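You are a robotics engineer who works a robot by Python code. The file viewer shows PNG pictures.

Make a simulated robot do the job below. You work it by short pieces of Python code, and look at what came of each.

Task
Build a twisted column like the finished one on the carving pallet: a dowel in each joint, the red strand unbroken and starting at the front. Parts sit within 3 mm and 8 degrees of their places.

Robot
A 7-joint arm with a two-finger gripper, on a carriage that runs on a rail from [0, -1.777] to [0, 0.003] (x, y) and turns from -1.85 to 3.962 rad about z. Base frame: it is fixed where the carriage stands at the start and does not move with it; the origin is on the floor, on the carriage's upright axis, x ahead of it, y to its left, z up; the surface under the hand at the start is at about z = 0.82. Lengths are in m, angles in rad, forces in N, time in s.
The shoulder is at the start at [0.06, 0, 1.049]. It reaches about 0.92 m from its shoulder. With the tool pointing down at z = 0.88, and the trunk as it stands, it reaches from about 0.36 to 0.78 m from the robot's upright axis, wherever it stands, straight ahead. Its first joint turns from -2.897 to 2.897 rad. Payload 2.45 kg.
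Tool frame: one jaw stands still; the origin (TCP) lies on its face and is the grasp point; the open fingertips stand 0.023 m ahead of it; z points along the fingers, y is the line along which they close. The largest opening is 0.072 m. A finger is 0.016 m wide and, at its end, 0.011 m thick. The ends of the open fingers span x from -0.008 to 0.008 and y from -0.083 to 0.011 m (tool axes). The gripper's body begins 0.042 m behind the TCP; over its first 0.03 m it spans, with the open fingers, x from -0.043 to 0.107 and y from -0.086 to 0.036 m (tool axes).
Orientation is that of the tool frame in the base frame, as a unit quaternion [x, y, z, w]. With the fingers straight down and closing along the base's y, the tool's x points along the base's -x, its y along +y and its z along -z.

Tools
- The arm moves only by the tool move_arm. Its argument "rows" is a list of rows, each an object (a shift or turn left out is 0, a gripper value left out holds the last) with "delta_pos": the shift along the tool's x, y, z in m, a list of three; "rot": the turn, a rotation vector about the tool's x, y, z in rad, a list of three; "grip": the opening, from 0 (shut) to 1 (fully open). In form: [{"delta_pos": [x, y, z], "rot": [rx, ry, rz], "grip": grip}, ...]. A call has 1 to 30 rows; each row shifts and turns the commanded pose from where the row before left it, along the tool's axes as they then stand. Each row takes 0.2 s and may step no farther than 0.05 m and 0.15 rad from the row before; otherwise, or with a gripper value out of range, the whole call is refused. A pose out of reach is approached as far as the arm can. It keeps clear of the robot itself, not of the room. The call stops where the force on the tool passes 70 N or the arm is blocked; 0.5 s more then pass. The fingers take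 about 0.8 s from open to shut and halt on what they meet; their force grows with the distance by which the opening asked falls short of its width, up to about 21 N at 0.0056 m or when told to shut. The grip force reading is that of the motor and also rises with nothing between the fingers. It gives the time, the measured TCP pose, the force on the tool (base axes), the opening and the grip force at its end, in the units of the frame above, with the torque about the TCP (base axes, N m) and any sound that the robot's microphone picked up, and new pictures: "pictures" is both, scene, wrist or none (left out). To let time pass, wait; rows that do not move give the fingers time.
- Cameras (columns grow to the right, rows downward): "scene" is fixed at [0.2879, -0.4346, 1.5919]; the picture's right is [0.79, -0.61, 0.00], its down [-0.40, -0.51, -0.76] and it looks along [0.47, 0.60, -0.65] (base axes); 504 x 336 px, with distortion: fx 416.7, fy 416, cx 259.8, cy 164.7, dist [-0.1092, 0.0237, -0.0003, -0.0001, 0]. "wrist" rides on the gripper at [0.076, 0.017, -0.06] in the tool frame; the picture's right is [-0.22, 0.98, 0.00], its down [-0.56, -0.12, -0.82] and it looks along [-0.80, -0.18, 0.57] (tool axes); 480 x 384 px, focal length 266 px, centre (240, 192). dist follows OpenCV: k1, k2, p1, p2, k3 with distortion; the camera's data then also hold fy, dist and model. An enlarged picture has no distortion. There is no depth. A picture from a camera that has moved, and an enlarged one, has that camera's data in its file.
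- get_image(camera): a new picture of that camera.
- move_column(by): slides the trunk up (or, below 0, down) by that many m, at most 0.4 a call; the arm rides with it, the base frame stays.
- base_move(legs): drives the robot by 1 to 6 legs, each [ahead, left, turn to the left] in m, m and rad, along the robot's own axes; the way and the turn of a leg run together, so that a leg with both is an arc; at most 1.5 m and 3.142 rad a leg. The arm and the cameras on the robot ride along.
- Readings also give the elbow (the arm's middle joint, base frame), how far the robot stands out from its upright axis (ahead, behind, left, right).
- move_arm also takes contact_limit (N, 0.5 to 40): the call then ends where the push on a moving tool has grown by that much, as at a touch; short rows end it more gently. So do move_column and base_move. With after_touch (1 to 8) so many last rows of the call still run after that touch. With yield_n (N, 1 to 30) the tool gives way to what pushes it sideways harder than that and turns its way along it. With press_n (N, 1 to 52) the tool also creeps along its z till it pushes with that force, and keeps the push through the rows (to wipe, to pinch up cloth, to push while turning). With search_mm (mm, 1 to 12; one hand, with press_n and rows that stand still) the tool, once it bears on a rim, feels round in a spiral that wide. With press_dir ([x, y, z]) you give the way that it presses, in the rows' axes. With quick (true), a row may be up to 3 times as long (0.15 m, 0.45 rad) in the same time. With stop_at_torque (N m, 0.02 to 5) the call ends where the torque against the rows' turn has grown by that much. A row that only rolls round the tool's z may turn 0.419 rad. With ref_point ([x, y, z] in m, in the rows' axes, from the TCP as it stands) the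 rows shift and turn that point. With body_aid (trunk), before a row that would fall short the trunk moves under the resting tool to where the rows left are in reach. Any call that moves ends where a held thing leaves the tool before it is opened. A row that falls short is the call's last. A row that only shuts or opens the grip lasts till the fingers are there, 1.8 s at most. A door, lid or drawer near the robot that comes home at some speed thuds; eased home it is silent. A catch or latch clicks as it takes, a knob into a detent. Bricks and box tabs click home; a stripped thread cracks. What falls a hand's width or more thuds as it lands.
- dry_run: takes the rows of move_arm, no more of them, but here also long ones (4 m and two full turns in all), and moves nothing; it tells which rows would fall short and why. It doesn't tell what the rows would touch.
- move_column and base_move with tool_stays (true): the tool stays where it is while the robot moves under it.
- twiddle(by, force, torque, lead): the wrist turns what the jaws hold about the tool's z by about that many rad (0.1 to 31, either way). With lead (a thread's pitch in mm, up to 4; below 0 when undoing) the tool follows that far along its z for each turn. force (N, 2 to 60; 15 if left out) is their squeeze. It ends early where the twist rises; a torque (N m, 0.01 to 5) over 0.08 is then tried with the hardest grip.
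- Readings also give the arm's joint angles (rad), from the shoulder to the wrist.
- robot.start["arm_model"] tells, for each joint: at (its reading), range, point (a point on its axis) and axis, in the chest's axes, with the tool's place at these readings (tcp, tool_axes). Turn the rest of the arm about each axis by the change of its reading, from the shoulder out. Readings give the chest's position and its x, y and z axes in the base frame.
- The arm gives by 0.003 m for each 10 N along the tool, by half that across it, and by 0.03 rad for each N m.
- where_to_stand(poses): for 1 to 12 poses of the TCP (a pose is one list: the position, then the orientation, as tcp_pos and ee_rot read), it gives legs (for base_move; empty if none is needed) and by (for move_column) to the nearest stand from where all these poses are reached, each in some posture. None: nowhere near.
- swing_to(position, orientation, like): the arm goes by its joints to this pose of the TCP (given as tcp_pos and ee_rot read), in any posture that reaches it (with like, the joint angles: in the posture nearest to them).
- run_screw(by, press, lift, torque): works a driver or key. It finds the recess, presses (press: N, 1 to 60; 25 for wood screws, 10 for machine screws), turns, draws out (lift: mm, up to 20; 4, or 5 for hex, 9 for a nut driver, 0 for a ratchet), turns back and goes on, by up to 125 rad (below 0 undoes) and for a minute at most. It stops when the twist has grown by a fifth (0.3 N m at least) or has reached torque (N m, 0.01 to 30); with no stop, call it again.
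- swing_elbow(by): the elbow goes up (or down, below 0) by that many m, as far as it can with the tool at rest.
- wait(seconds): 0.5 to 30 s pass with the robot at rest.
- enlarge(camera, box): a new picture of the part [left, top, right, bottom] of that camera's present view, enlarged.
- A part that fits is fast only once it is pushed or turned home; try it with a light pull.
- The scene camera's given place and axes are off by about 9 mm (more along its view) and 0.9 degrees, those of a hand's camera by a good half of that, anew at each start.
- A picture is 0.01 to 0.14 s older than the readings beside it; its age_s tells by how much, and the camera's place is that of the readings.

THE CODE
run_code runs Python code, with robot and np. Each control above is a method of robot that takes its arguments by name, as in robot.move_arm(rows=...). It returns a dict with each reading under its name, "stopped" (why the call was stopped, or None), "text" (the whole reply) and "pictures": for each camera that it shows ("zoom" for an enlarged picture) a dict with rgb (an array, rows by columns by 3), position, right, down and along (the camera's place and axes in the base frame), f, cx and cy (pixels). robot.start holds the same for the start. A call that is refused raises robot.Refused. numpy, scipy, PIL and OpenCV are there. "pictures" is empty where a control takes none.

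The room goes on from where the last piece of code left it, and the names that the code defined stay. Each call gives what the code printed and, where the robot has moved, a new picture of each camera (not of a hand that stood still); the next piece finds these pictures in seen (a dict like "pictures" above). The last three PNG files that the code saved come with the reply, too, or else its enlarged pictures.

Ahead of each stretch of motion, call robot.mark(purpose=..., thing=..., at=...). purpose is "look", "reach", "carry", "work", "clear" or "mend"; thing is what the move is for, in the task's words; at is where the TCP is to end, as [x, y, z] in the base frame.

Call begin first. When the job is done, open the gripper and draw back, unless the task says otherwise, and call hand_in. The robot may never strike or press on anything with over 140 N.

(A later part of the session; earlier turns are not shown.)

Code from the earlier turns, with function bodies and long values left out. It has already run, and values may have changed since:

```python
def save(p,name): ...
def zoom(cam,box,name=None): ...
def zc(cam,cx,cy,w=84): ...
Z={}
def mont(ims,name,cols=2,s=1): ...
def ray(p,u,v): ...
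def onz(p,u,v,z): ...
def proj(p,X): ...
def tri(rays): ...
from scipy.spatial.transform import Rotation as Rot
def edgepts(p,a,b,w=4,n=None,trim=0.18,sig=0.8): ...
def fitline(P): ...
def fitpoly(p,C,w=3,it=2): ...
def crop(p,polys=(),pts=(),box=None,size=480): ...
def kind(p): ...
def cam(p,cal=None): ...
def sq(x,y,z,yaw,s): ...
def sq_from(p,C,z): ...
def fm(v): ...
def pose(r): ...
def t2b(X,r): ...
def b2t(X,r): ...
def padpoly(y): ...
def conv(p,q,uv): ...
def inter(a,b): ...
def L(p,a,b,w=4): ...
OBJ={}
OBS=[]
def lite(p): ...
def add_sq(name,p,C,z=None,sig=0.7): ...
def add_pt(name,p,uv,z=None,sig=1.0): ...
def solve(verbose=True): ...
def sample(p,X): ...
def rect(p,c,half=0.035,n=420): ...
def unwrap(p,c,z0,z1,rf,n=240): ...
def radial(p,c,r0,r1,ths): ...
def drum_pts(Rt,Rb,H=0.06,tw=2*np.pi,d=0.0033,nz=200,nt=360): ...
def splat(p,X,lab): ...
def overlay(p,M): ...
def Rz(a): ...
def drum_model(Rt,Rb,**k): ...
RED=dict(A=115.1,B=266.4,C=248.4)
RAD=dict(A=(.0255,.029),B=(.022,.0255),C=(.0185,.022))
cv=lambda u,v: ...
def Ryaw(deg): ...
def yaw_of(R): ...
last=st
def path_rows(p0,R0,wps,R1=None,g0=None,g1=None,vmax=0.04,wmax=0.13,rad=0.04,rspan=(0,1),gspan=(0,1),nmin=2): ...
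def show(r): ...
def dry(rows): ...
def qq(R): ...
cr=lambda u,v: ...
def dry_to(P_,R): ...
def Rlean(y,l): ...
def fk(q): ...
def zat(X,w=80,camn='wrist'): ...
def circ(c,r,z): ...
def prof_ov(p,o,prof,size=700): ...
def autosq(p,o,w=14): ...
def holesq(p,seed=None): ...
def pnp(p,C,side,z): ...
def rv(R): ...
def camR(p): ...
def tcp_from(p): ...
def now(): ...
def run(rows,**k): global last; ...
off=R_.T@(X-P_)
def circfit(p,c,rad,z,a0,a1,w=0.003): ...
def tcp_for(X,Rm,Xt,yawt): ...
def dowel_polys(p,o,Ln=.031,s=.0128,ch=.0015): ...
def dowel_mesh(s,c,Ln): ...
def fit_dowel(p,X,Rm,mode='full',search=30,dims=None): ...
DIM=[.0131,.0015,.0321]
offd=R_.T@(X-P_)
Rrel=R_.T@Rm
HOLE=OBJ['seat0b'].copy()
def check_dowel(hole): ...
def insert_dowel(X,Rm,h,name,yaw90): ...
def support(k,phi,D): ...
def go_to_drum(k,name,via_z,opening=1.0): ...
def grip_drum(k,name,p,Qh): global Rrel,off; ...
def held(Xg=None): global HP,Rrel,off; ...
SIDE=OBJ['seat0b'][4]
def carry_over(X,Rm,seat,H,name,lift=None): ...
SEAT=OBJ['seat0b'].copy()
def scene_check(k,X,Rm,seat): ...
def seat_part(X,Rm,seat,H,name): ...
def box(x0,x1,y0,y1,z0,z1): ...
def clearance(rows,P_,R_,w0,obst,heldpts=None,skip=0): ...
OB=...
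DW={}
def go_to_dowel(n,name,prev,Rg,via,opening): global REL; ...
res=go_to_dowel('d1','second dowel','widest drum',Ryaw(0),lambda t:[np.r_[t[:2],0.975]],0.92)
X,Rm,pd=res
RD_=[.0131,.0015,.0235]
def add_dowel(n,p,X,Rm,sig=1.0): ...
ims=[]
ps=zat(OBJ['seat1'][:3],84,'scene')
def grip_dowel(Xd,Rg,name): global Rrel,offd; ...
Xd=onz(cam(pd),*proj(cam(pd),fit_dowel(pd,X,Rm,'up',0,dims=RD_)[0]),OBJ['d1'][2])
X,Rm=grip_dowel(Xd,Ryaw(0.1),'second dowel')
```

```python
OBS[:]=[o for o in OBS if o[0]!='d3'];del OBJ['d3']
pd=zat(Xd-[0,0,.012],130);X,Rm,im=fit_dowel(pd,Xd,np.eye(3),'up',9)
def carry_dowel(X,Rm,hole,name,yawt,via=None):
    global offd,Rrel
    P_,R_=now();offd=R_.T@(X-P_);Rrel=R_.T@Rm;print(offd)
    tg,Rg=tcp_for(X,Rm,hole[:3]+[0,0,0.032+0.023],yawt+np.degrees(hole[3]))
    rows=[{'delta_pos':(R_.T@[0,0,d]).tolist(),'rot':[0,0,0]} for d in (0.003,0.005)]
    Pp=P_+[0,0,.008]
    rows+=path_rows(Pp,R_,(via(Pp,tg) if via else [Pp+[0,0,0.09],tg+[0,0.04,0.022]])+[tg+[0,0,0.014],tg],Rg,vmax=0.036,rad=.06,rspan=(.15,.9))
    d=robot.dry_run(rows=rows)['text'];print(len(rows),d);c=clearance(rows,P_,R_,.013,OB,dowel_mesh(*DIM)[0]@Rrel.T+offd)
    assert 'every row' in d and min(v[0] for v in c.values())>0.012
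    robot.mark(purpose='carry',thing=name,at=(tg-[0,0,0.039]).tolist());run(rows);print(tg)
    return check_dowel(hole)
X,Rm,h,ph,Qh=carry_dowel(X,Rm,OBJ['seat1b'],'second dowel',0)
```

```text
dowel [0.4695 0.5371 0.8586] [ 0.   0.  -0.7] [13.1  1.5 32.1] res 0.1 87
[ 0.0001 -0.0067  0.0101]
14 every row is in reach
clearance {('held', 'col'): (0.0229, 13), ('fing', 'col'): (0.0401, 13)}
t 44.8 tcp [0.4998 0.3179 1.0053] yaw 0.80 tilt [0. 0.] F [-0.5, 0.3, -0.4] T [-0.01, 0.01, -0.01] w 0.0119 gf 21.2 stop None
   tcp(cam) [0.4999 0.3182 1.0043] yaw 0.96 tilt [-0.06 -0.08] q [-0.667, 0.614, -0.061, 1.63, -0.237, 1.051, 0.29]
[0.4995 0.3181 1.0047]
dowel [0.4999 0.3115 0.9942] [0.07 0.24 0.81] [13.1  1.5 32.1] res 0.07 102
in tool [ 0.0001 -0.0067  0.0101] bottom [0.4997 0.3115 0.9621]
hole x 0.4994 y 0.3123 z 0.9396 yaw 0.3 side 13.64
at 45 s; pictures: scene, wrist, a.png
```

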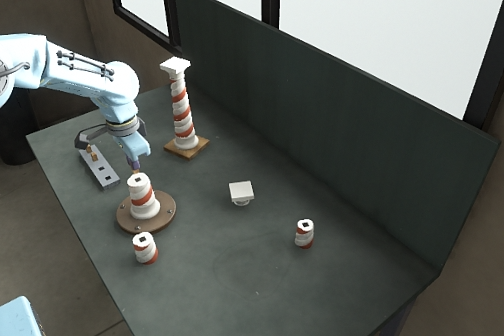

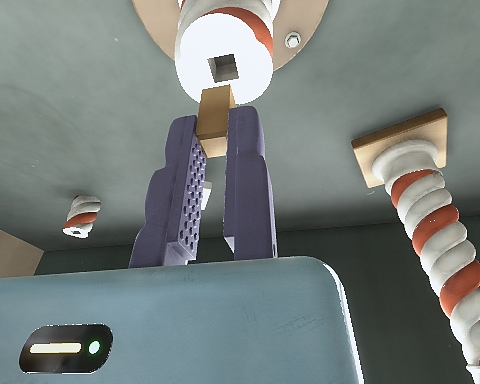

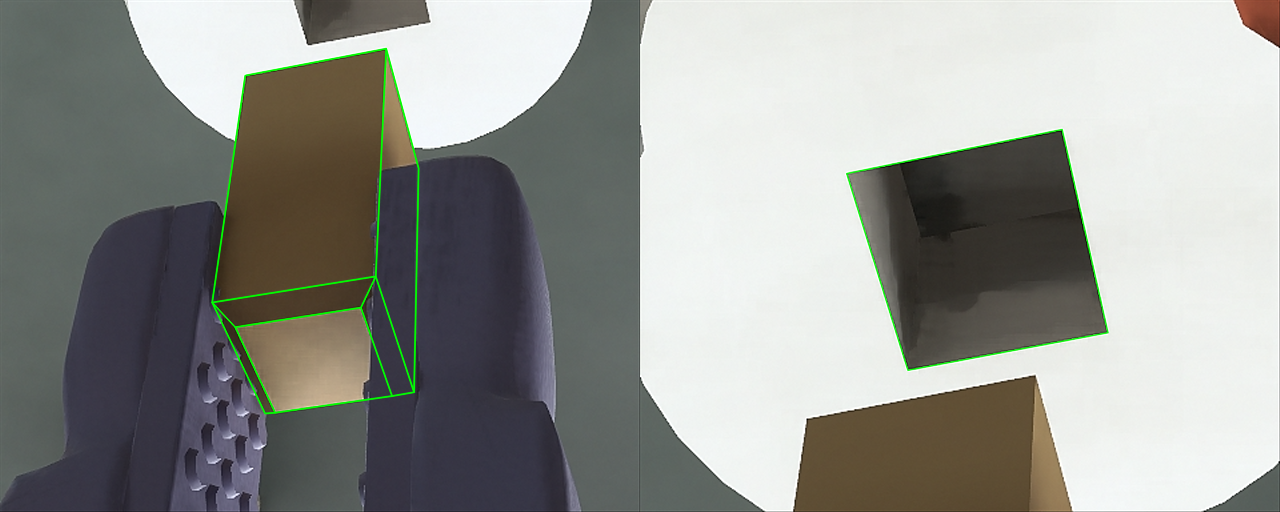

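```python
def by_scale(p,h):
    c=cam(p)['position'];h=h.copy();h[:3]=c+(h[:3]-c)*SIDE/h[4];h[4]=SIDE;print('by scale',fm(h));return h
P_,R_=now();offd=R_.T@(X-P_);Rrel=R_.T@Rm
add_sq('seat1b',ph,Qh,sig=1.0)
X,Rm=insert_dowel(X,Rm,by_scale(ph,h),'second dowel',0)
P_,R_=now();print(P_+R_@offd)
```

```text
by scale x 0.4998 y 0.3122 z 0.9389 yaw 0.3 side 13.71
t 47.2 tcp [0.4995 0.3195 0.9657] yaw 0.46 tilt [0.34 0.  ] F [0.7, -0.1, 0.6] T [-0.04, 0.0, -0.01] w 0.0119 gf 20.9 stop None
   tcp(cam) [0.4994 0.3193 0.9646] yaw 0.46 tilt [ 0.39 -0.08] q [-0.668, 0.67, -0.059, 1.667, -0.202, 0.934, 0.335]
[0.4998 0.3189 0.963 ]
dowel [0.4972 0.3136 0.9569] [ 0.12 -0.35  0.35] [13.1  1.5 32.1] res 0.1 98
in tool [ 0.0023 -0.0057  0.0078] stands out 0.017931134165504625
[0.4994 0.3126 0.9545]
at 47 s; pictures: scene, wrist, a.png
```

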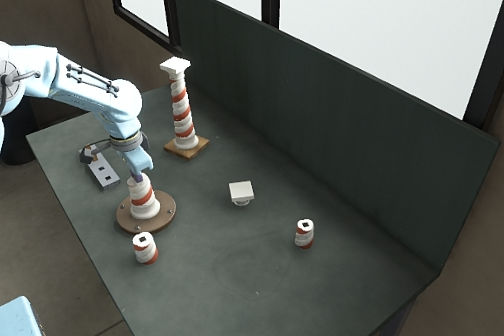

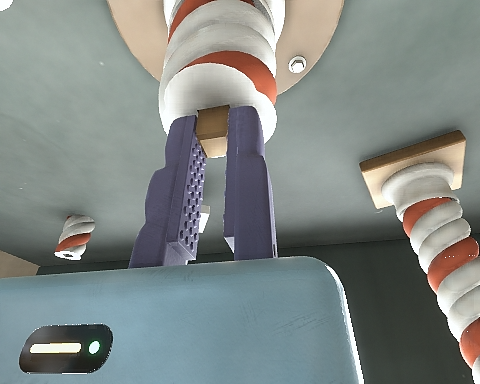

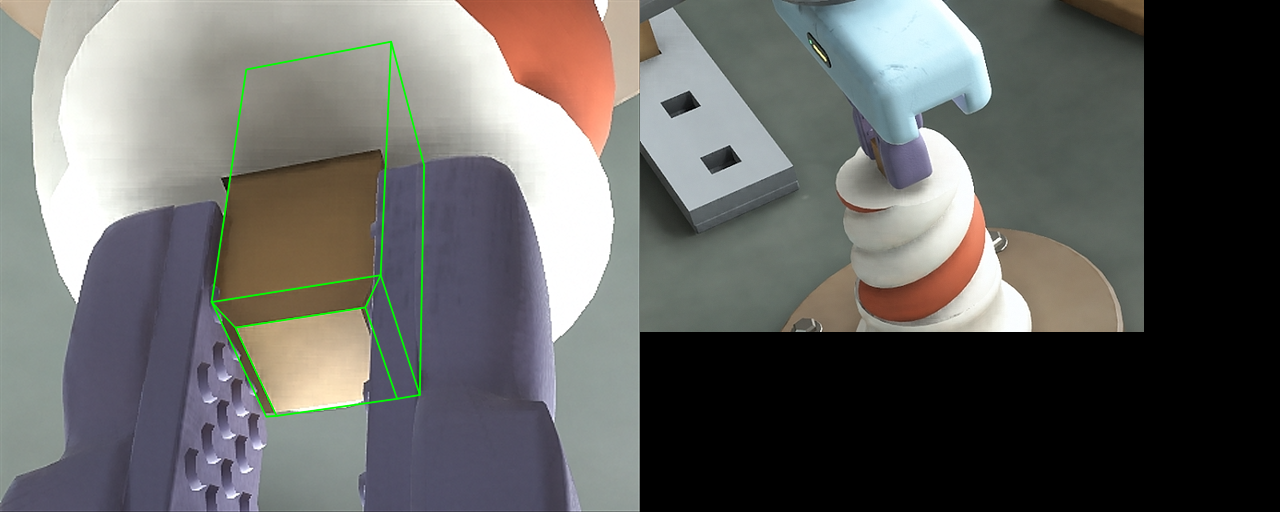

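```python
OB['dow']=(.4995,.312,.01,.956)
def go_to_part(k,name,Rg,half,via,opening):
    P_,R_=now();o=OBJ[k]
    tgt=np.r_[o[:2],o[2]+0.0245+0.016]+Rg[:,1]*(half+0.007)
    mid=[P_+R_[:,1]*0.002+[0,0,0.004],P_+R_[:,1]*0.003+[0,0,.05]]+via(P_,tgt)+[tgt]
    rows=path_rows(P_,R_,mid,Rg,0.3,opening,vmax=0.038,rad=0.06,rspan=(.13,.9),gspan=(.2,1))
    d=robot.dry_run(rows=rows)['text'];print(len(rows),d);c=clearance(rows,P_,R_,.022,OB,skip=3)
    assert 'every row' in d and min(v[0] for v in c.values())>0.004
    robot.mark(purpose='clear',thing='dowel',at=mid[1].tolist());run([{'grip':0.3}])
    robot.mark(purpose='reach',thing=name,at=(np.r_[o[:2],o[2]+0.004]+Rg[:,1]*(half+0.002)).tolist())
    run(rows);print(tgt)
    if k=='cap': p=zat(o[:3],240);Qh=autosq(p,o,14)
    else: p=zat(o[:3]);Qh=holesq(p)
    print(fm(sq_from(p,Qh,o[2])),'was',fm(o))
    mont([crop(p,[Qh],box=[0,0,480,384]),zat([*HOLE[:2],P_[2]-0.035],84,'scene')['rgb']],'a.png');return p,Qh
p,Qh=go_to_part('B','middle drum',Ryaw(86.6),.022,lambda P,t:[np.r_[t[:2],P[2]+0.04]],0.88)
```

```text
19 every row is in reach
clearance {('fing', 'col'): (0.0256, 3), ('fing', 'dow'): (0.0093, 3), ('fing', 'B'): (0.0161, 18)}
t 47.8 tcp [0.4998 0.3188 0.9634] yaw 0.46 tilt [0.34 0.  ] F [0.7, 0.2, -0.5] T [0.02, 0.05, -0.04] w 0.0222 gf 0.0 stop None
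   tcp(cam) [0.4995 0.3195 0.9639] yaw 0.43 tilt [ 0.4  -0.05] q [-0.668, 0.672, -0.059, 1.667, -0.201, 0.93, 0.337]
t 51.9 tcp [0.4133 0.193  0.9211] yaw 86.35 tilt [0.33 0.15] F [0.1, -0.2, -0.7] T [-0.02, 0.01, -0.01] w 0.0634 gf 0.1 stop None
   tcp(cam) [0.4142 0.1928 0.9211] yaw 86.42 tilt [0.39 0.13] q [-0.298, 0.529, 0.248, 2.206, -0.428, 0.503, -0.85]
[0.4121 0.1917 0.9216]
x 0.4441 y 0.1913 z 0.8811 yaw -3.6 side 13.81 was x 0.4411 y 0.1900 z 0.8811 yaw -3.4 side 13.71
at 52 s; pictures: scene, wrist, a.png
```

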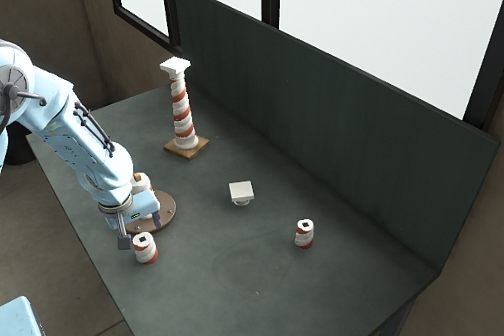

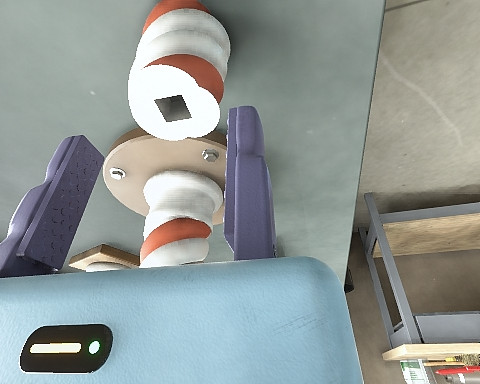

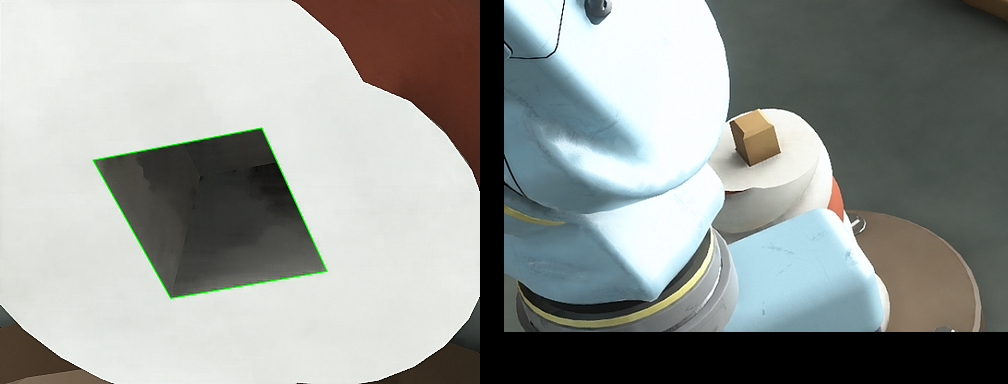

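```python
def grip_drum(k,name,p,Qh):
    o=by_scale(p,sq_from(p,Qh,OBJ[k][2]));red=np.degrees(o[3])+90*round((RED[k]-np.degrees(o[3]))/90);Rg=Ryaw(red-180);P_,R_=now()
    tgt=np.r_[o[:2],o[2]+0.0035]+Rg[:,1]*(RAD[k][0]+0.0018)
    robot.mark(purpose='reach',thing=name,at=tgt.tolist())
    run(path_rows(P_,R_,[tgt+Rg[:,1]*0.002+[0,0,.006],tgt],Rg,vmax=0.01,rad=.005)+[{'grip':0.0}]);print(tgt)
    return held(o[:3])
VB=(p,Qh)
X,Rm=grip_drum('B','middle drum',p,Qh)
```

```text
by scale x 0.4437 y 0.1908 z 0.8818 yaw -3.6 side 13.71
t 54.4 tcp [0.417  0.1891 0.8854] yaw 86.44 tilt [-0.41 -0.07] F [0.2, -0.4, 0.6] T [0.05, -0.02, 0.0] w 0.0434 gf 20.2 stop None
   tcp(cam) [0.4189 0.191  0.8857] yaw 86.30 tilt [-0.49  0.05] q [-0.319, 0.618, 0.209, 2.196, -0.442, 0.422, -0.808]
[0.42   0.1923 0.8853]
held [0.441  0.1906 0.8818] [-0.58 -0.81 86.2 ] err 0.12 in tool [-0.0011 -0.0221  0.0037] [ 1.38 -0.16  0.1 ]
at 54 s; pictures: scene, wrist, a.png
```

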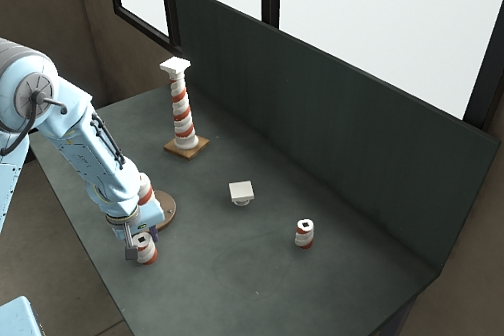

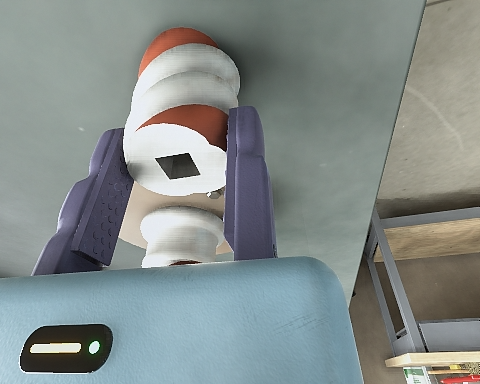

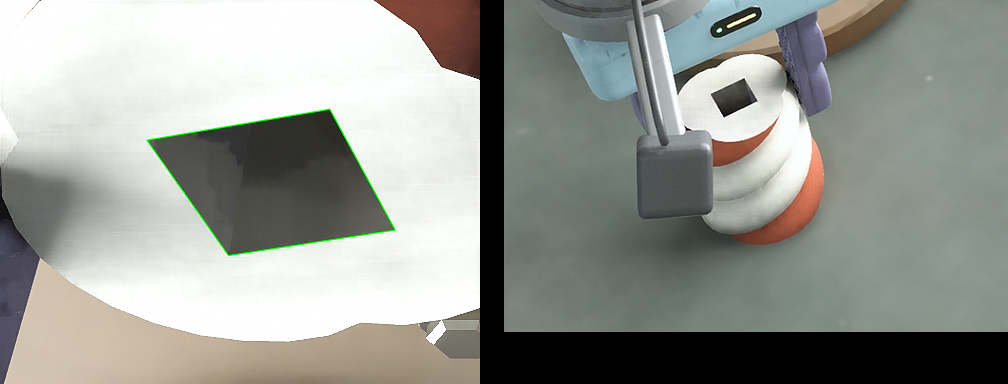

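```python
def carry_over(X,Rm,seat,H,rad_,name,lift=None):
    tg,Rg=tcp_for(X,Rm,seat[:3]+[0,0,H+0.016+0.012],np.degrees(seat[3]));P_,R_=now()
    rows=path_rows(P_,R_,(lift(P_,tg) if lift else [np.r_[P_[:2],tg[2]+0.016]])+[tg+[0,0,0.026],tg],Rg,vmax=0.036,rad=.07,rspan=(.12,.9))
    hp=np.vstack([circ([0,0],s*rad_,-H)[::4] for s in (0.3,.65,1)])@Rrel.T+off
    d=robot.dry_run(rows=rows)['text'];print(len(rows),d);c=clearance(rows,P_,R_,last['width'],OB,hp)
    assert 'every row' in d and min(v[0] for v in c.values())>0.009
    robot.mark(purpose='carry',thing=name,at=(tg-[0,0,0.028]).tolist());run(rows);print(tg)
SEAT=np.array([.4995,.3119,.9394,np.radians(.3),SIDE]);OB.pop('B')
carry_over(X,Rm,SEAT,0.06,.0255,'middle drum')
X,Rm=held();print('bottom',X-Rm[:,2]*.06);scene_check('B',X,Rm,SEAT)
```

```text
19 every row is in reach
clearance {('body', 'col'): (0.0452, 0), ('body', 'dow'): (0.0571, 0), ('held', 'col'): (0.0278, 18), ('held', 'dow'): (0.0114, 18), ('fing', 'dow'): (0.0508, 18)}
t 58.6 tcp [0.4962 0.3348 1.0308] yaw 0.34 tilt [-0.12  1.26] F [0.9, 0.0, -1.2] T [0.01, 0.0, 0.0] w 0.0434 gf 20.9 stop None
   tcp(cam) [0.4972 0.3348 1.0299] yaw 0.34 tilt [-0.25  1.26] q [-0.641, 0.593, 0.01, 1.578, -0.288, 1.126, 0.326]
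[0.4983 0.3339 1.0317]
held [0.4984 0.3127 1.0256] [-0.1   0.13  0.22] err 0.08 in tool [-0.0011 -0.0221  0.0038] [ 1.36 -0.12  0.12]
bottom [0.4983 0.3126 0.9656]
at 59 s; pictures: scene, wrist, a.png
```

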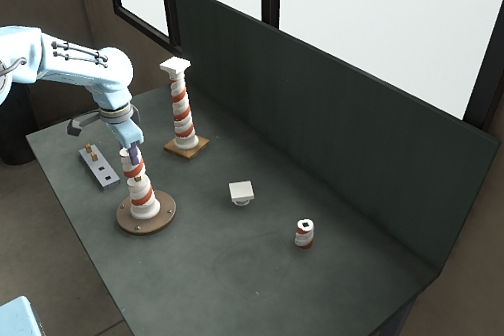

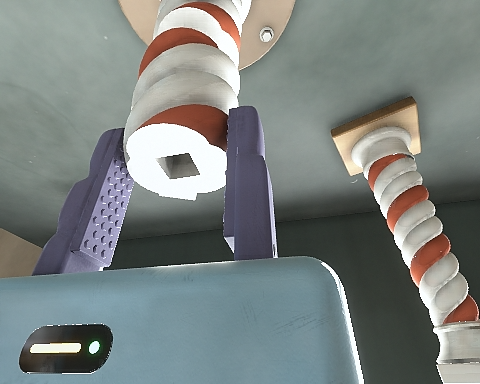

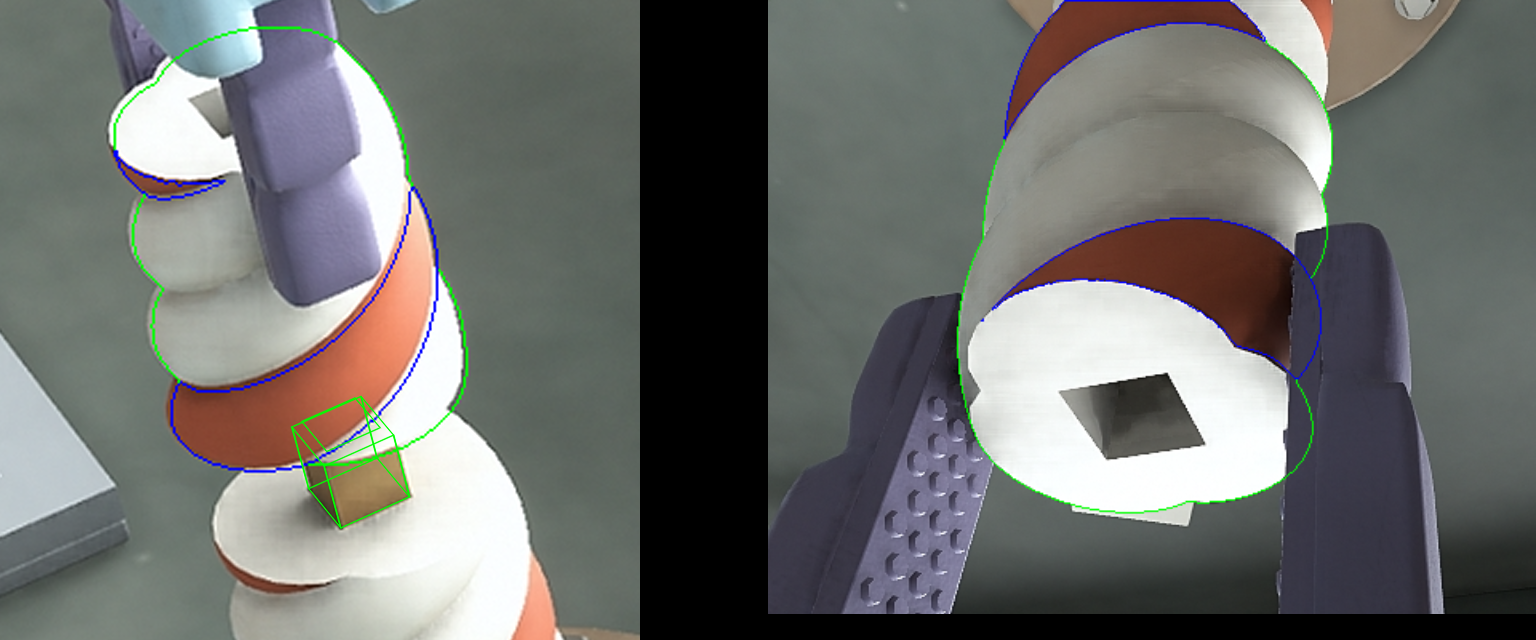

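```python
dl=np.array([-.0007,0.0001,.0007,0,0])
X,Rm=seat_part(X,Rm,SEAT-dl,0.06,'middle drum')
```

```text
t 60.9 tcp [0.4981 0.3327 1.0042] yaw 0.46 tilt [-0.23  1.26] F [-0.3, -0.2, 2.6] T [-0.02, -0.01, -0.02] w 0.0434 gf 21.0 stop None
   tcp(cam) [0.4985 0.3322 1.0038] yaw 0.36 tilt [-0.17  1.21] q [-0.635, 0.63, 0.01, 1.604, -0.265, 1.049, 0.346]
[0.499  0.3338 1.0005]
held [0.4997 0.3102 0.9995] [-0.14 -0.08  0.22] err 0.07 in tool [-0.0011 -0.0221  0.0038] [ 1.36 -0.24  0.13]
height over seat 0.06079309570545466
at 61 s; pictures: scene, wrist, a.png
```

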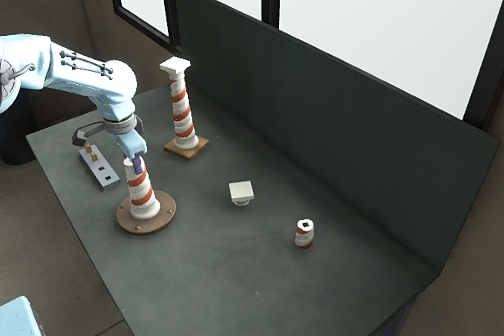

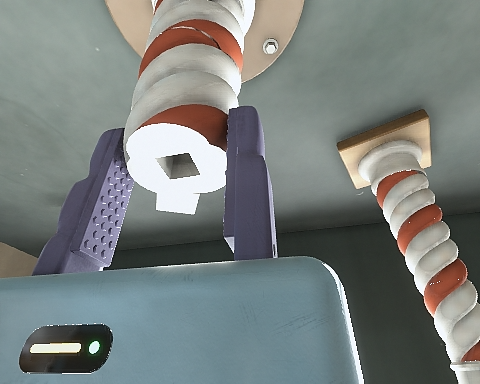

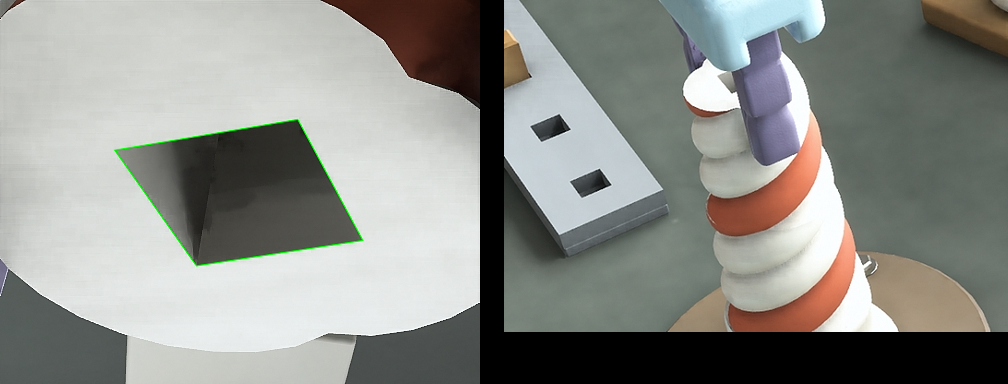

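```python
OB['col']=(.4995,.3115,.022,.9995);OB.pop('dow');OB['col0']=(.4995,.3115,.029,.94)
DW['d2']=np.array([.4694,.587,.8592]);DW['d3']=np.array([.4694,.637,.8592]);RD_=[.0131,.0015,.0255]
def go_to_dowel(n,name,prev,Rg,via,opening,rspan=(.15,.85)):
    global REL
    P_,R_=now();Xd=DW[n];tgt=Xd-Rg@np.array([0,-0.011,0.012])+[0,0,0.028]
    mid=[P_+R_[:,1]*0.003+[0,0,0.004],P_+R_[:,1]*0.004+[0,0,.06]]+via(P_,tgt)+[tgt]
    rows=path_rows(P_,R_,mid,Rg,opening,0.40,vmax=0.04,rad=0.05,rspan=rspan,gspan=(.25,1))
    d=robot.dry_run(rows=rows)['text'];print(len(rows),d);c=clearance(rows,P_,R_,opening*.072,OB,skip=1);c3=clearance(rows,P_,R_,opening*.072,OB,skip=3)
    assert 'every row' in d and min(v[0] for v in c.values())>0.001 and min(v[0] for v in c3.values())>0.012
    robot.mark(purpose='clear',thing=prev,at=mid[1].tolist());run([{'grip':opening}])
    REL=held()
    robot.mark(purpose='reach',thing=name,at=(Xd-Rg@np.array([0,-0.007,0.012])).tolist());run(rows);print(tgt)
    pd=zat(Xd-[0,0,.008],100);X,Rm,im=fit_dowel(pd,Xd,np.eye(3),'flat',45);X,Rm,im=fit_dowel(pd,X,Rm,'up',0)
    mont([im,zat(REL[0]-[0,0,.04],84,'scene')['rgb']],'a.png');return X,Rm,pd
add_sq('seat2',*HP,0.9995,1.0)
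res=go_to_dowel('d2','third dowel','middle drum',Rlean(0,10),lambda P,t:[P+[-.01,.11,.055],np.r_[t[:2],0.96]],0.82)
```

```text
13 every row is in reach
clearance {('fing', 'col'): (0.0021, 1), ('fing', 'col0'): (0.053, 1)}
clearance {('fing', 'col'): (0.0334, 3)}
t 61.5 tcp [0.4988 0.3341 1.0031] yaw 0.46 tilt [-0.23  1.26] F [-0.5, 0.2, 1.1] T [0.05, 0.02, 0.01] w 0.0585 gf 0.1 stop None
   tcp(cam) [0.4984 0.3331 1.0022] yaw 0.30 tilt [-0.16  1.26] q [-0.637, 0.632, 0.01, 1.604, -0.265, 1.047, 0.347]
held [0.4996 0.3105 0.9989] [-0.06 -0.09  0.24] err 0.08 in tool [-0.0011 -0.0227  0.0028] [ 1.32 -0.24  0.06]
t 64.6 tcp [0.4679 0.5981 0.8986] yaw 0.44 tilt [10.16  0.27] F [-0.3, -0.3, -0.5] T [-0.01, 0.0, 0.02] w 0.0287 gf 0.0 stop None
   tcp(cam) [0.4676 0.5986 0.8987] yaw 0.22 tilt [10.26  0.26] q [-1.035, 1.192, -0.073, 0.766, -0.449, 1.281, 0.686]
[0.4673 0.598  0.899 ]
dowel [0.4693 0.5869 0.8592] [ 0.    0.   -0.23] [13.1  1.5 32.1] res 0.16 115
dowel [0.4698 0.5868 0.8587] [ 0.    0.   -0.24] [13.1  1.5 32.1] res 0.13 117
at 65 s; pictures: scene, wrist, a.png
```

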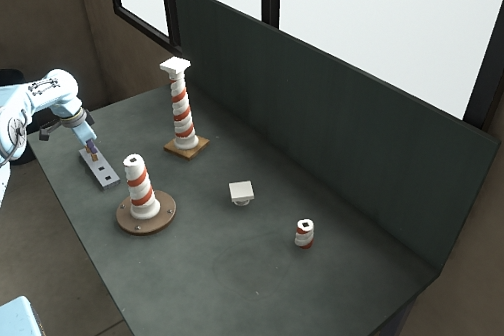

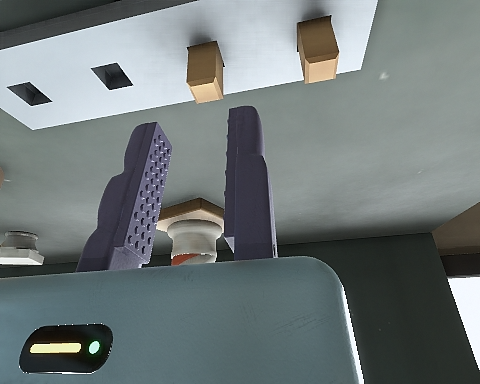

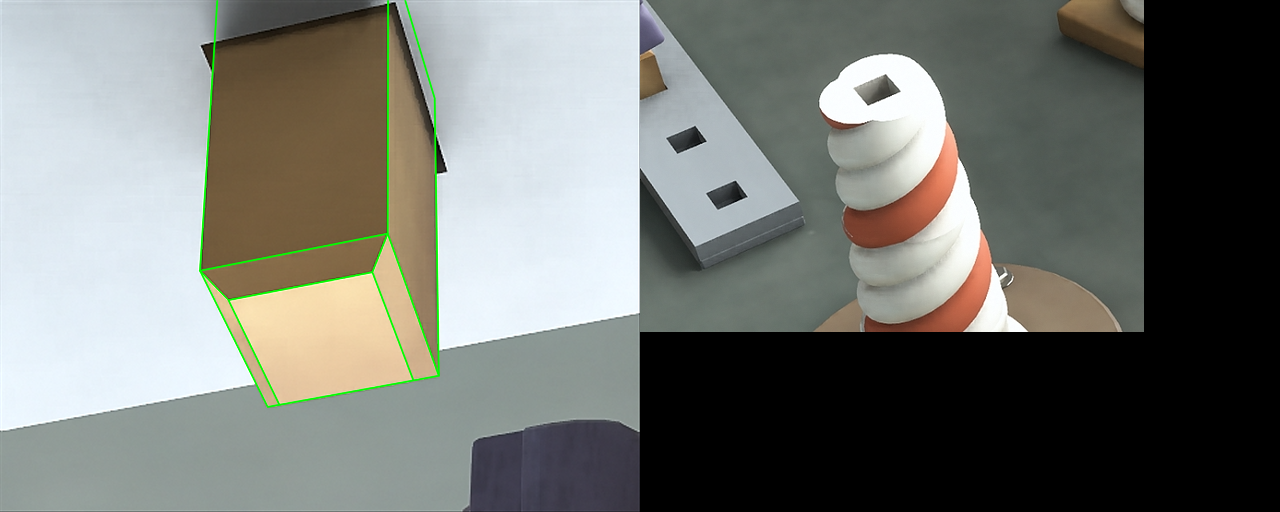

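```python
X,Rm,pd=res
ps=zat(OBJ['seat2'][:3],84,'scene');add_sq('seat2b',*HP,0.9992,1.0);add_sq('seat2b',ps,autosq(ps,OBJ['seat2b'],7));print('scene',fm(sq_from(ps,OBS[-1][2],.9993)))
def grip_dowel(Xd,Rg,name,x0=0.,z0=0.0118):
    P_,R_=now();tgt=Xd-Rg@np.array([x0,-0.0069,z0])
    robot.mark(purpose='reach',thing=name,at=tgt.tolist())
    run(path_rows(P_,R_,[tgt+Rg[:,1]*0.0015+[0,0,.006],tgt],Rg,vmax=0.008,rad=.005)+[{'grip':0.0}]);print(tgt)
    pd=zat(Xd-[0,0,.012],130);X,Rm,im=fit_dowel(pd,Xd,np.eye(3),'up',20);mont([im],'a.png',1)
    P_,R_=now();print(R_.T@(X-P_));return X,Rm
X,Rm,im=fit_dowel(zat(X-[0,0,.008],100),X,Rm,'up',9)
X,Rm=grip_dowel(X,Rlean(-0.2,10),'third dowel',-0.001)
```

```text
scene x 0.5000 y 0.3112 z 0.9993 yaw 0.4 side 13.62
dowel [0.4698 0.5868 0.8587] [ 0.    0.   -0.25] [13.1  1.5 32.1] res 0.14 118
t 66.6 tcp [0.4669 0.5937 0.8703] yaw -0.20 tilt [ 9.82 -0.36] F [-0.4, 0.2, -0.1] T [0.02, -0.02, -0.01] w 0.0116 gf 21.1 stop None
   tcp(cam) [0.4677 0.5943 0.8687] yaw -0.19 tilt [ 9.87 -0.28] q [-1.031, 1.22, -0.072, 0.794, -0.435, 1.223, 0.721]
[0.4668 0.5937 0.8701]
dowel [0.4704 0.5874 0.8582] [ 0.    0.   -0.67] [13.1  1.5 32.1] res 0.1 91
[-0.0008 -0.0068  0.0108]
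at 67 s; pictures: scene, wrist, a.png
```

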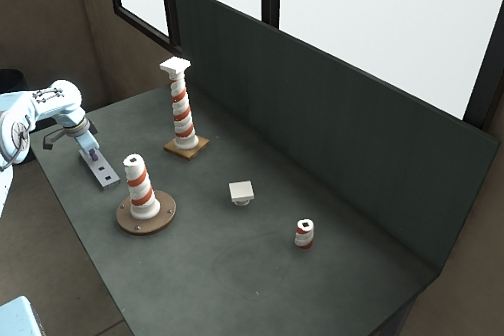

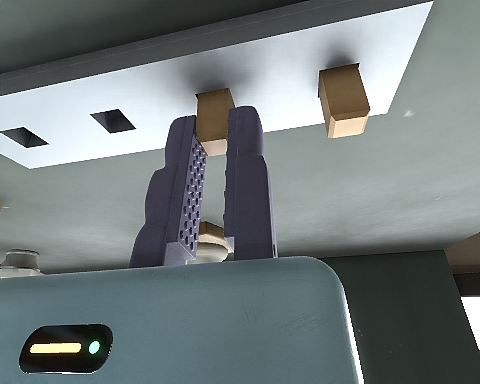

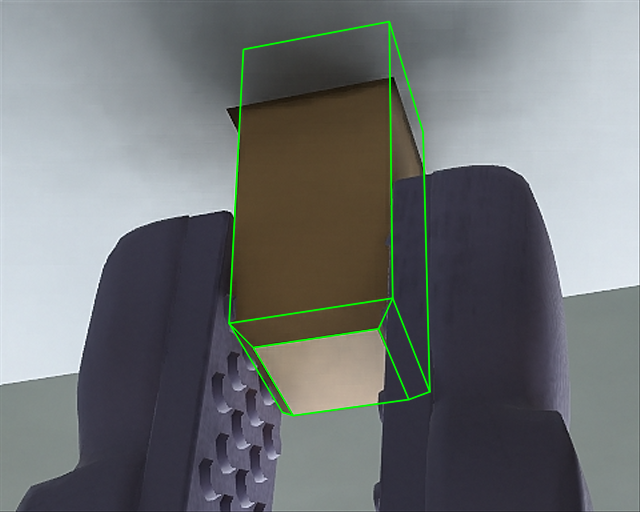

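```python
SEAT=np.array([.4997,.311,.9993,np.radians(.3),SIDE])
X,Rm,h,ph,Qh=carry_dowel(X,Rm,SEAT,'third dowel',0,lambda P,t:[P+[0,0,0.06],t+[0,0.07,0.025]])
h=by_scale(ph,h)
```

```text
[-0.0008 -0.0068  0.0108]
16 every row is in reach
clearance {('held', 'col'): (0.0227, 15), ('fing', 'col'): (0.0393, 15)}
t 70.4 tcp [0.4969 0.3166 1.0655] yaw 0.80 tilt [10.04  0.18] F [-0.2, 0.1, 0.0] T [0.02, 0.0, -0.02] w 0.0116 gf 21.4 stop None
   tcp(cam) [0.4961 0.3175 1.0655] yaw 0.80 tilt [9.94 0.07] q [-0.716, 0.483, -0.073, 1.674, -0.358, 0.991, 0.433]
[0.4969 0.3179 1.0648]
dowel [0.4989 0.3107 1.0549] [ 0.39 -0.09  0.92] [13.1  1.5 32.1] res 0.09 90
in tool [-0.0008 -0.0068  0.0108] bottom [0.4989 0.3109 1.0228]
hole x 0.5004 y 0.3114 z 0.9993 yaw 0.4 side 13.74
by scale x 0.5002 y 0.3115 z 0.9995 yaw 0.4 side 13.71
at 70 s; pictures: scene, wrist, a.png
```

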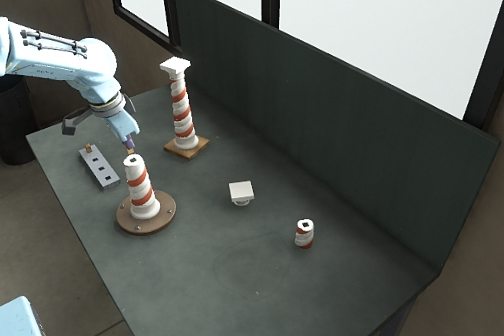

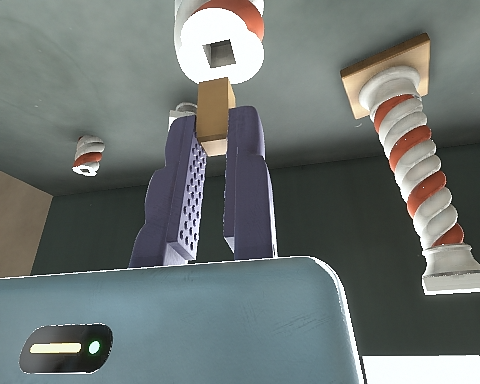

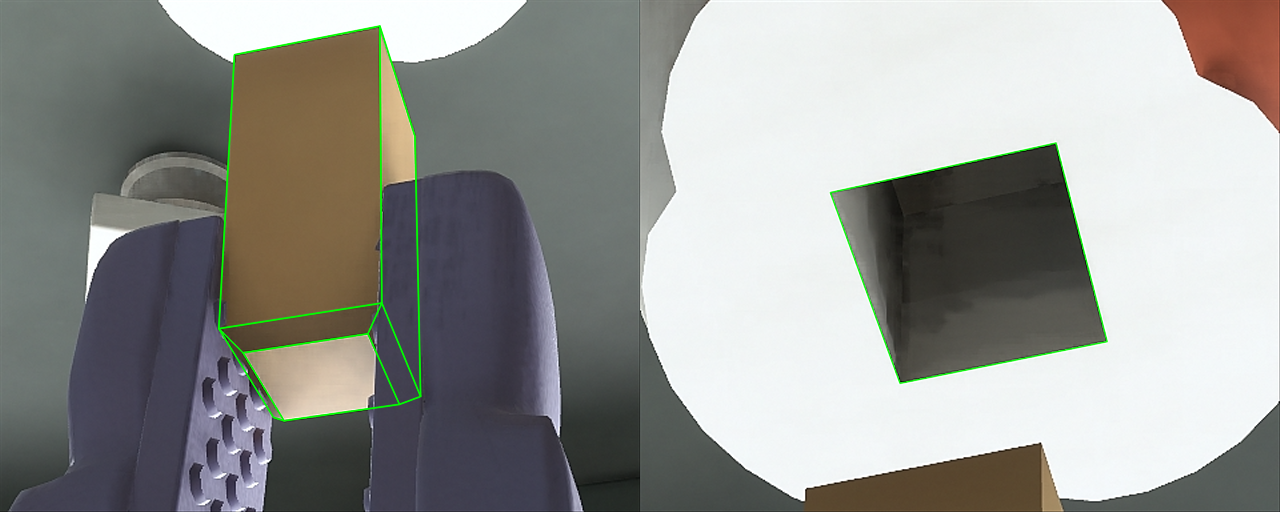

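```python
P_,R_=now();offd=R_.T@(X-P_);Rrel=R_.T@Rm;print(P_,offd)
X,Rm=insert_dowel(X,Rm,h,'third dowel',0)
P_,R_=now();print(P_+R_@offd)
```

```text
[0.4961 0.3175 1.0655] [-0.0008 -0.0068  0.0108]
t 73.2 tcp [0.4952 0.3187 1.0243] yaw 0.39 tilt [ 9.6  -0.43] F [0.6, 0.3, 0.5] T [-0.02, -0.01, -0.01] w 0.0116 gf 21.0 stop stopped in row 11: the force on the tool changed by as much as was asked; the commanded pose now lies on the row's line, as far along as the tool got
   tcp(cam) [0.4972 0.3186 1.0258] yaw 0.36 tilt [ 9.71 -0.41] q [-0.719, 0.538, -0.075, 1.714, -0.335, 0.89, 0.485]
[0.4976 0.3183 1.024 ]
dowel [0.4982 0.3123 1.0165] [0.84 1.06 1.13] [13.1  1.5 32.1] res 0.13 92
in tool [ 0.0006 -0.0062  0.0094] stands out 0.01697431934303295
[0.4998 0.3117 1.0153]
at 73 s; pictures: scene, wrist, a.png
```

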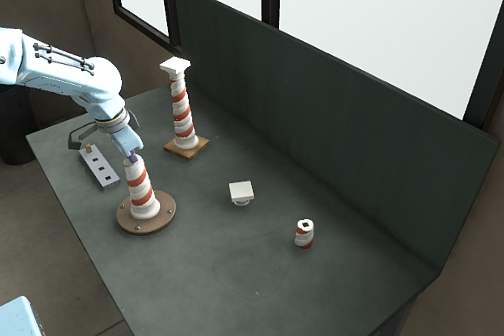

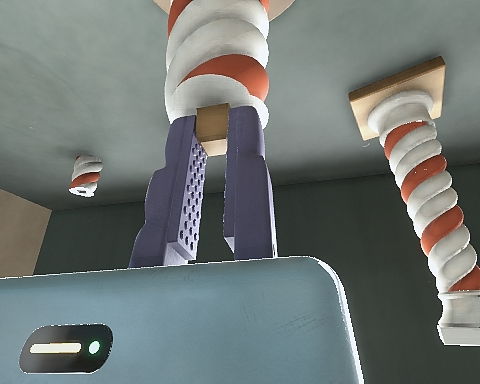

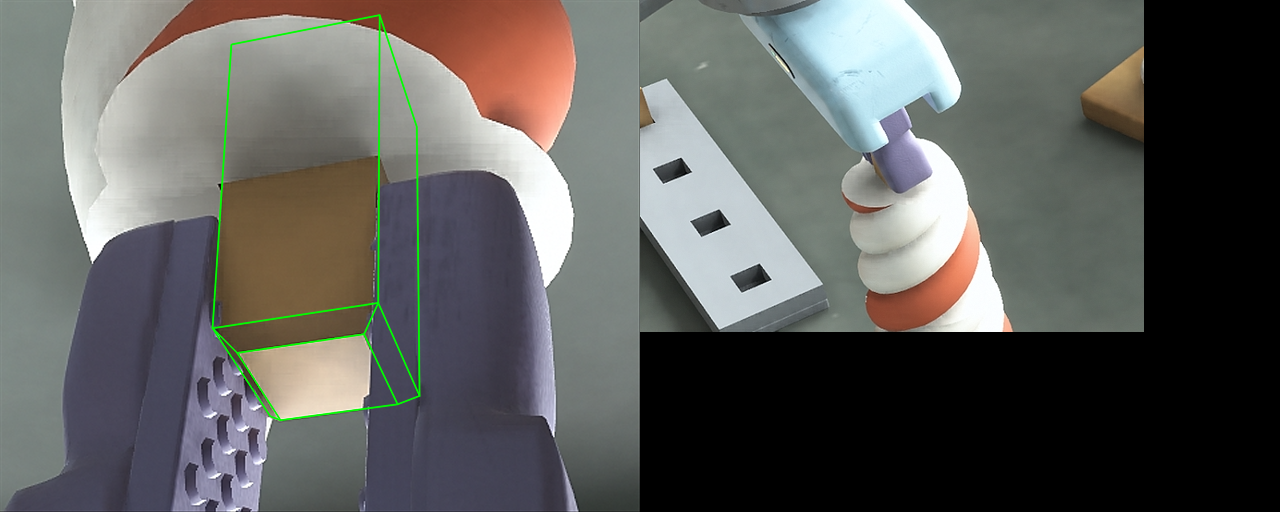

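```python
OB['dow']=(.4998,.3115,.01,1.0155)
p,Qh=go_to_part('C','narrowest drum',Ryaw(68.1),.0185,lambda P,t:[P+[0.07,-0.08,0.05],np.r_[t[:2],0.985]],0.78)
```

```text
17 every row is in reach
clearance {('fing', 'col'): (0.0461, 3), ('fing', 'dow'): (0.0301, 3), ('fing', 'C'): (0.0161, 16)}
t 73.8 tcp [0.4951 0.3187 1.0243] yaw 0.39 tilt [ 9.6  -0.43] F [-1.1, 0.6, -0.7] T [0.01, 0.02, 0.03] w 0.022 gf 0.1 stop None
   tcp(cam) [0.4971 0.3186 1.0257] yaw 0.35 tilt [ 9.7  -0.42] q [-0.719, 0.538, -0.075, 1.714, -0.335, 0.89, 0.485]
t 77.6 tcp [0.7298 0.0108 0.9189] yaw 67.98 tilt [0. 0.] F [-0.3, 0.8, 0.0] T [0.01, 0.03, 0.02] w 0.056 gf 0.0 stop None
   tcp(cam) [0.7298 0.0095 0.9206] yaw 68.00 tilt [ 0.14 -0.1 ] q [0.073, 1.035, 0.199, 1.052, -0.546, 1.26, -1.414]
[0.7304 0.0112 0.9217]
x 0.7562 y 0.0019 z 0.8812 yaw -22.0 side 13.81 was x 0.7541 y 0.0017 z 0.8812 yaw -21.9 side 13.71
at 78 s; pictures: scene, wrist, a.png
```

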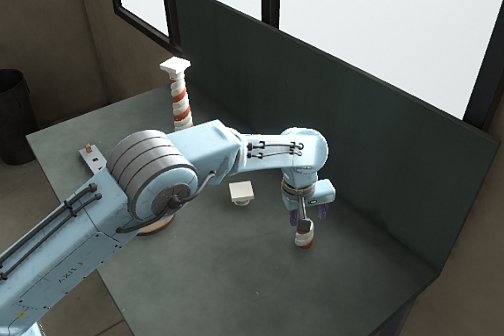

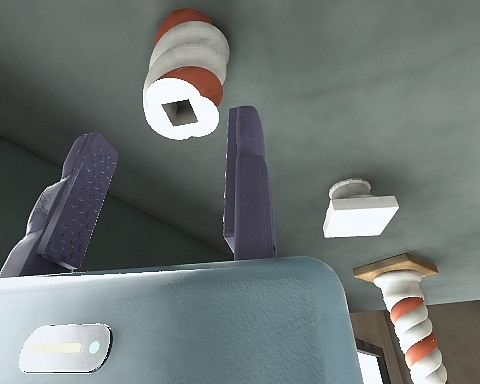

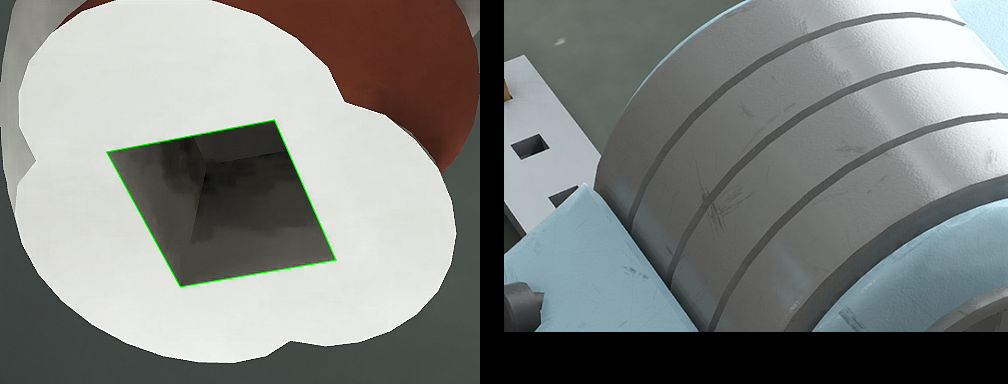

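```python
pc=zat(OBJ['cap'][:3]-[0,0,.015],100);save(pc,'b.png');VC=(p,Qh)
X,Rm=grip_drum('C','narrowest drum',p,Qh)
```

```text
by scale x 0.7557 y 0.0016 z 0.8820 yaw -22.0 side 13.71
t 79.6 tcp [0.7353 0.009  0.8861] yaw 68.08 tilt [-0.16  0.03] F [0.6, 0.8, -0.3] T [-0.01, -0.06, -0.01] w 0.0362 gf 21.0 stop None
   tcp(cam) [0.7368 0.0103 0.8858] yaw 67.93 tilt [-0.13  0.12] q [0.072, 1.105, 0.197, 1.007, -0.543, 1.234, -1.407]
[0.7369 0.0092 0.8855]
held [0.7544 0.0034 0.881 ] [ 0.21 -0.12 67.97] err 0.07 in tool [-0.0002 -0.019   0.0047] [ 0.06 -0.15 -0.04]
at 80 s; pictures: scene, wrist, b.png, a.png
```

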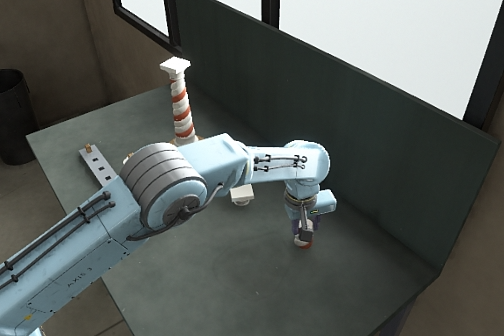

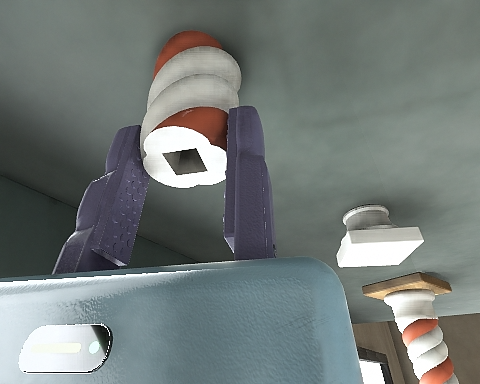

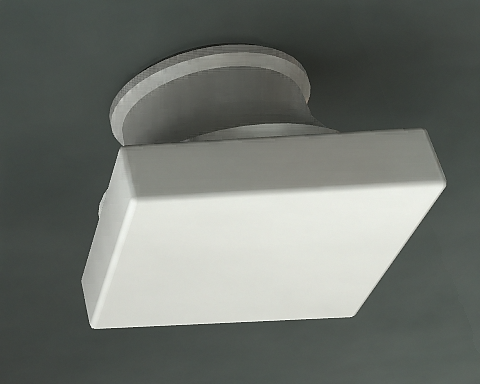

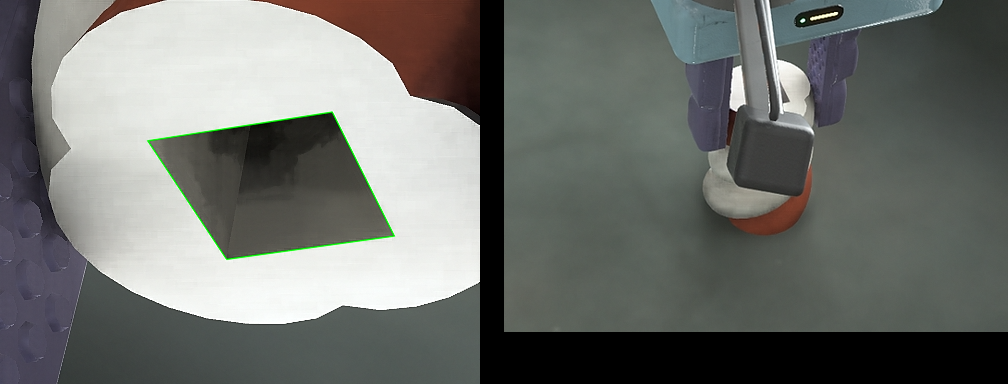

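```python
SEAT=np.array([.4998,.3114,.9994,np.radians(.3),SIDE]);OB.pop('C')
carry_over(X,Rm,SEAT,0.06,.022,'narrowest drum',lambda P,t:[P+[0,0,.06],t+[0.06,-0.08,0.028]])
X,Rm=held();print('bottom',X-Rm[:,2]*.06);scene_check('C',X,Rm,SEAT)
```

```text
18 every row is in reach
clearance {('held', 'dow'): (0.0119, 17), ('held', 'col'): (0.0279, 17), ('fing', 'dow'): (0.0521, 17)}
t 83.7 tcp [0.4982 0.3295 1.0911] yaw 0.34 tilt [-0.23  0.23] F [0.0, -0.1, 0.0] T [0.03, 0.02, -0.01] w 0.0362 gf 20.7 stop None
   tcp(cam) [0.4981 0.3287 1.0918] yaw 0.33 tilt [-0.22  0.21] q [-0.649, 0.536, -0.01, 1.484, -0.36, 1.325, 0.258]
[0.4995 0.3304 1.0921]
held [0.4985 0.3097 1.0869] [0.05 0.05 0.28] err 0.11 in tool [-0.0003 -0.019   0.0048] [ 0.16 -0.18  0.05]
bottom [0.4984 0.3097 1.0269]
at 84 s; pictures: scene, wrist, a.png
```

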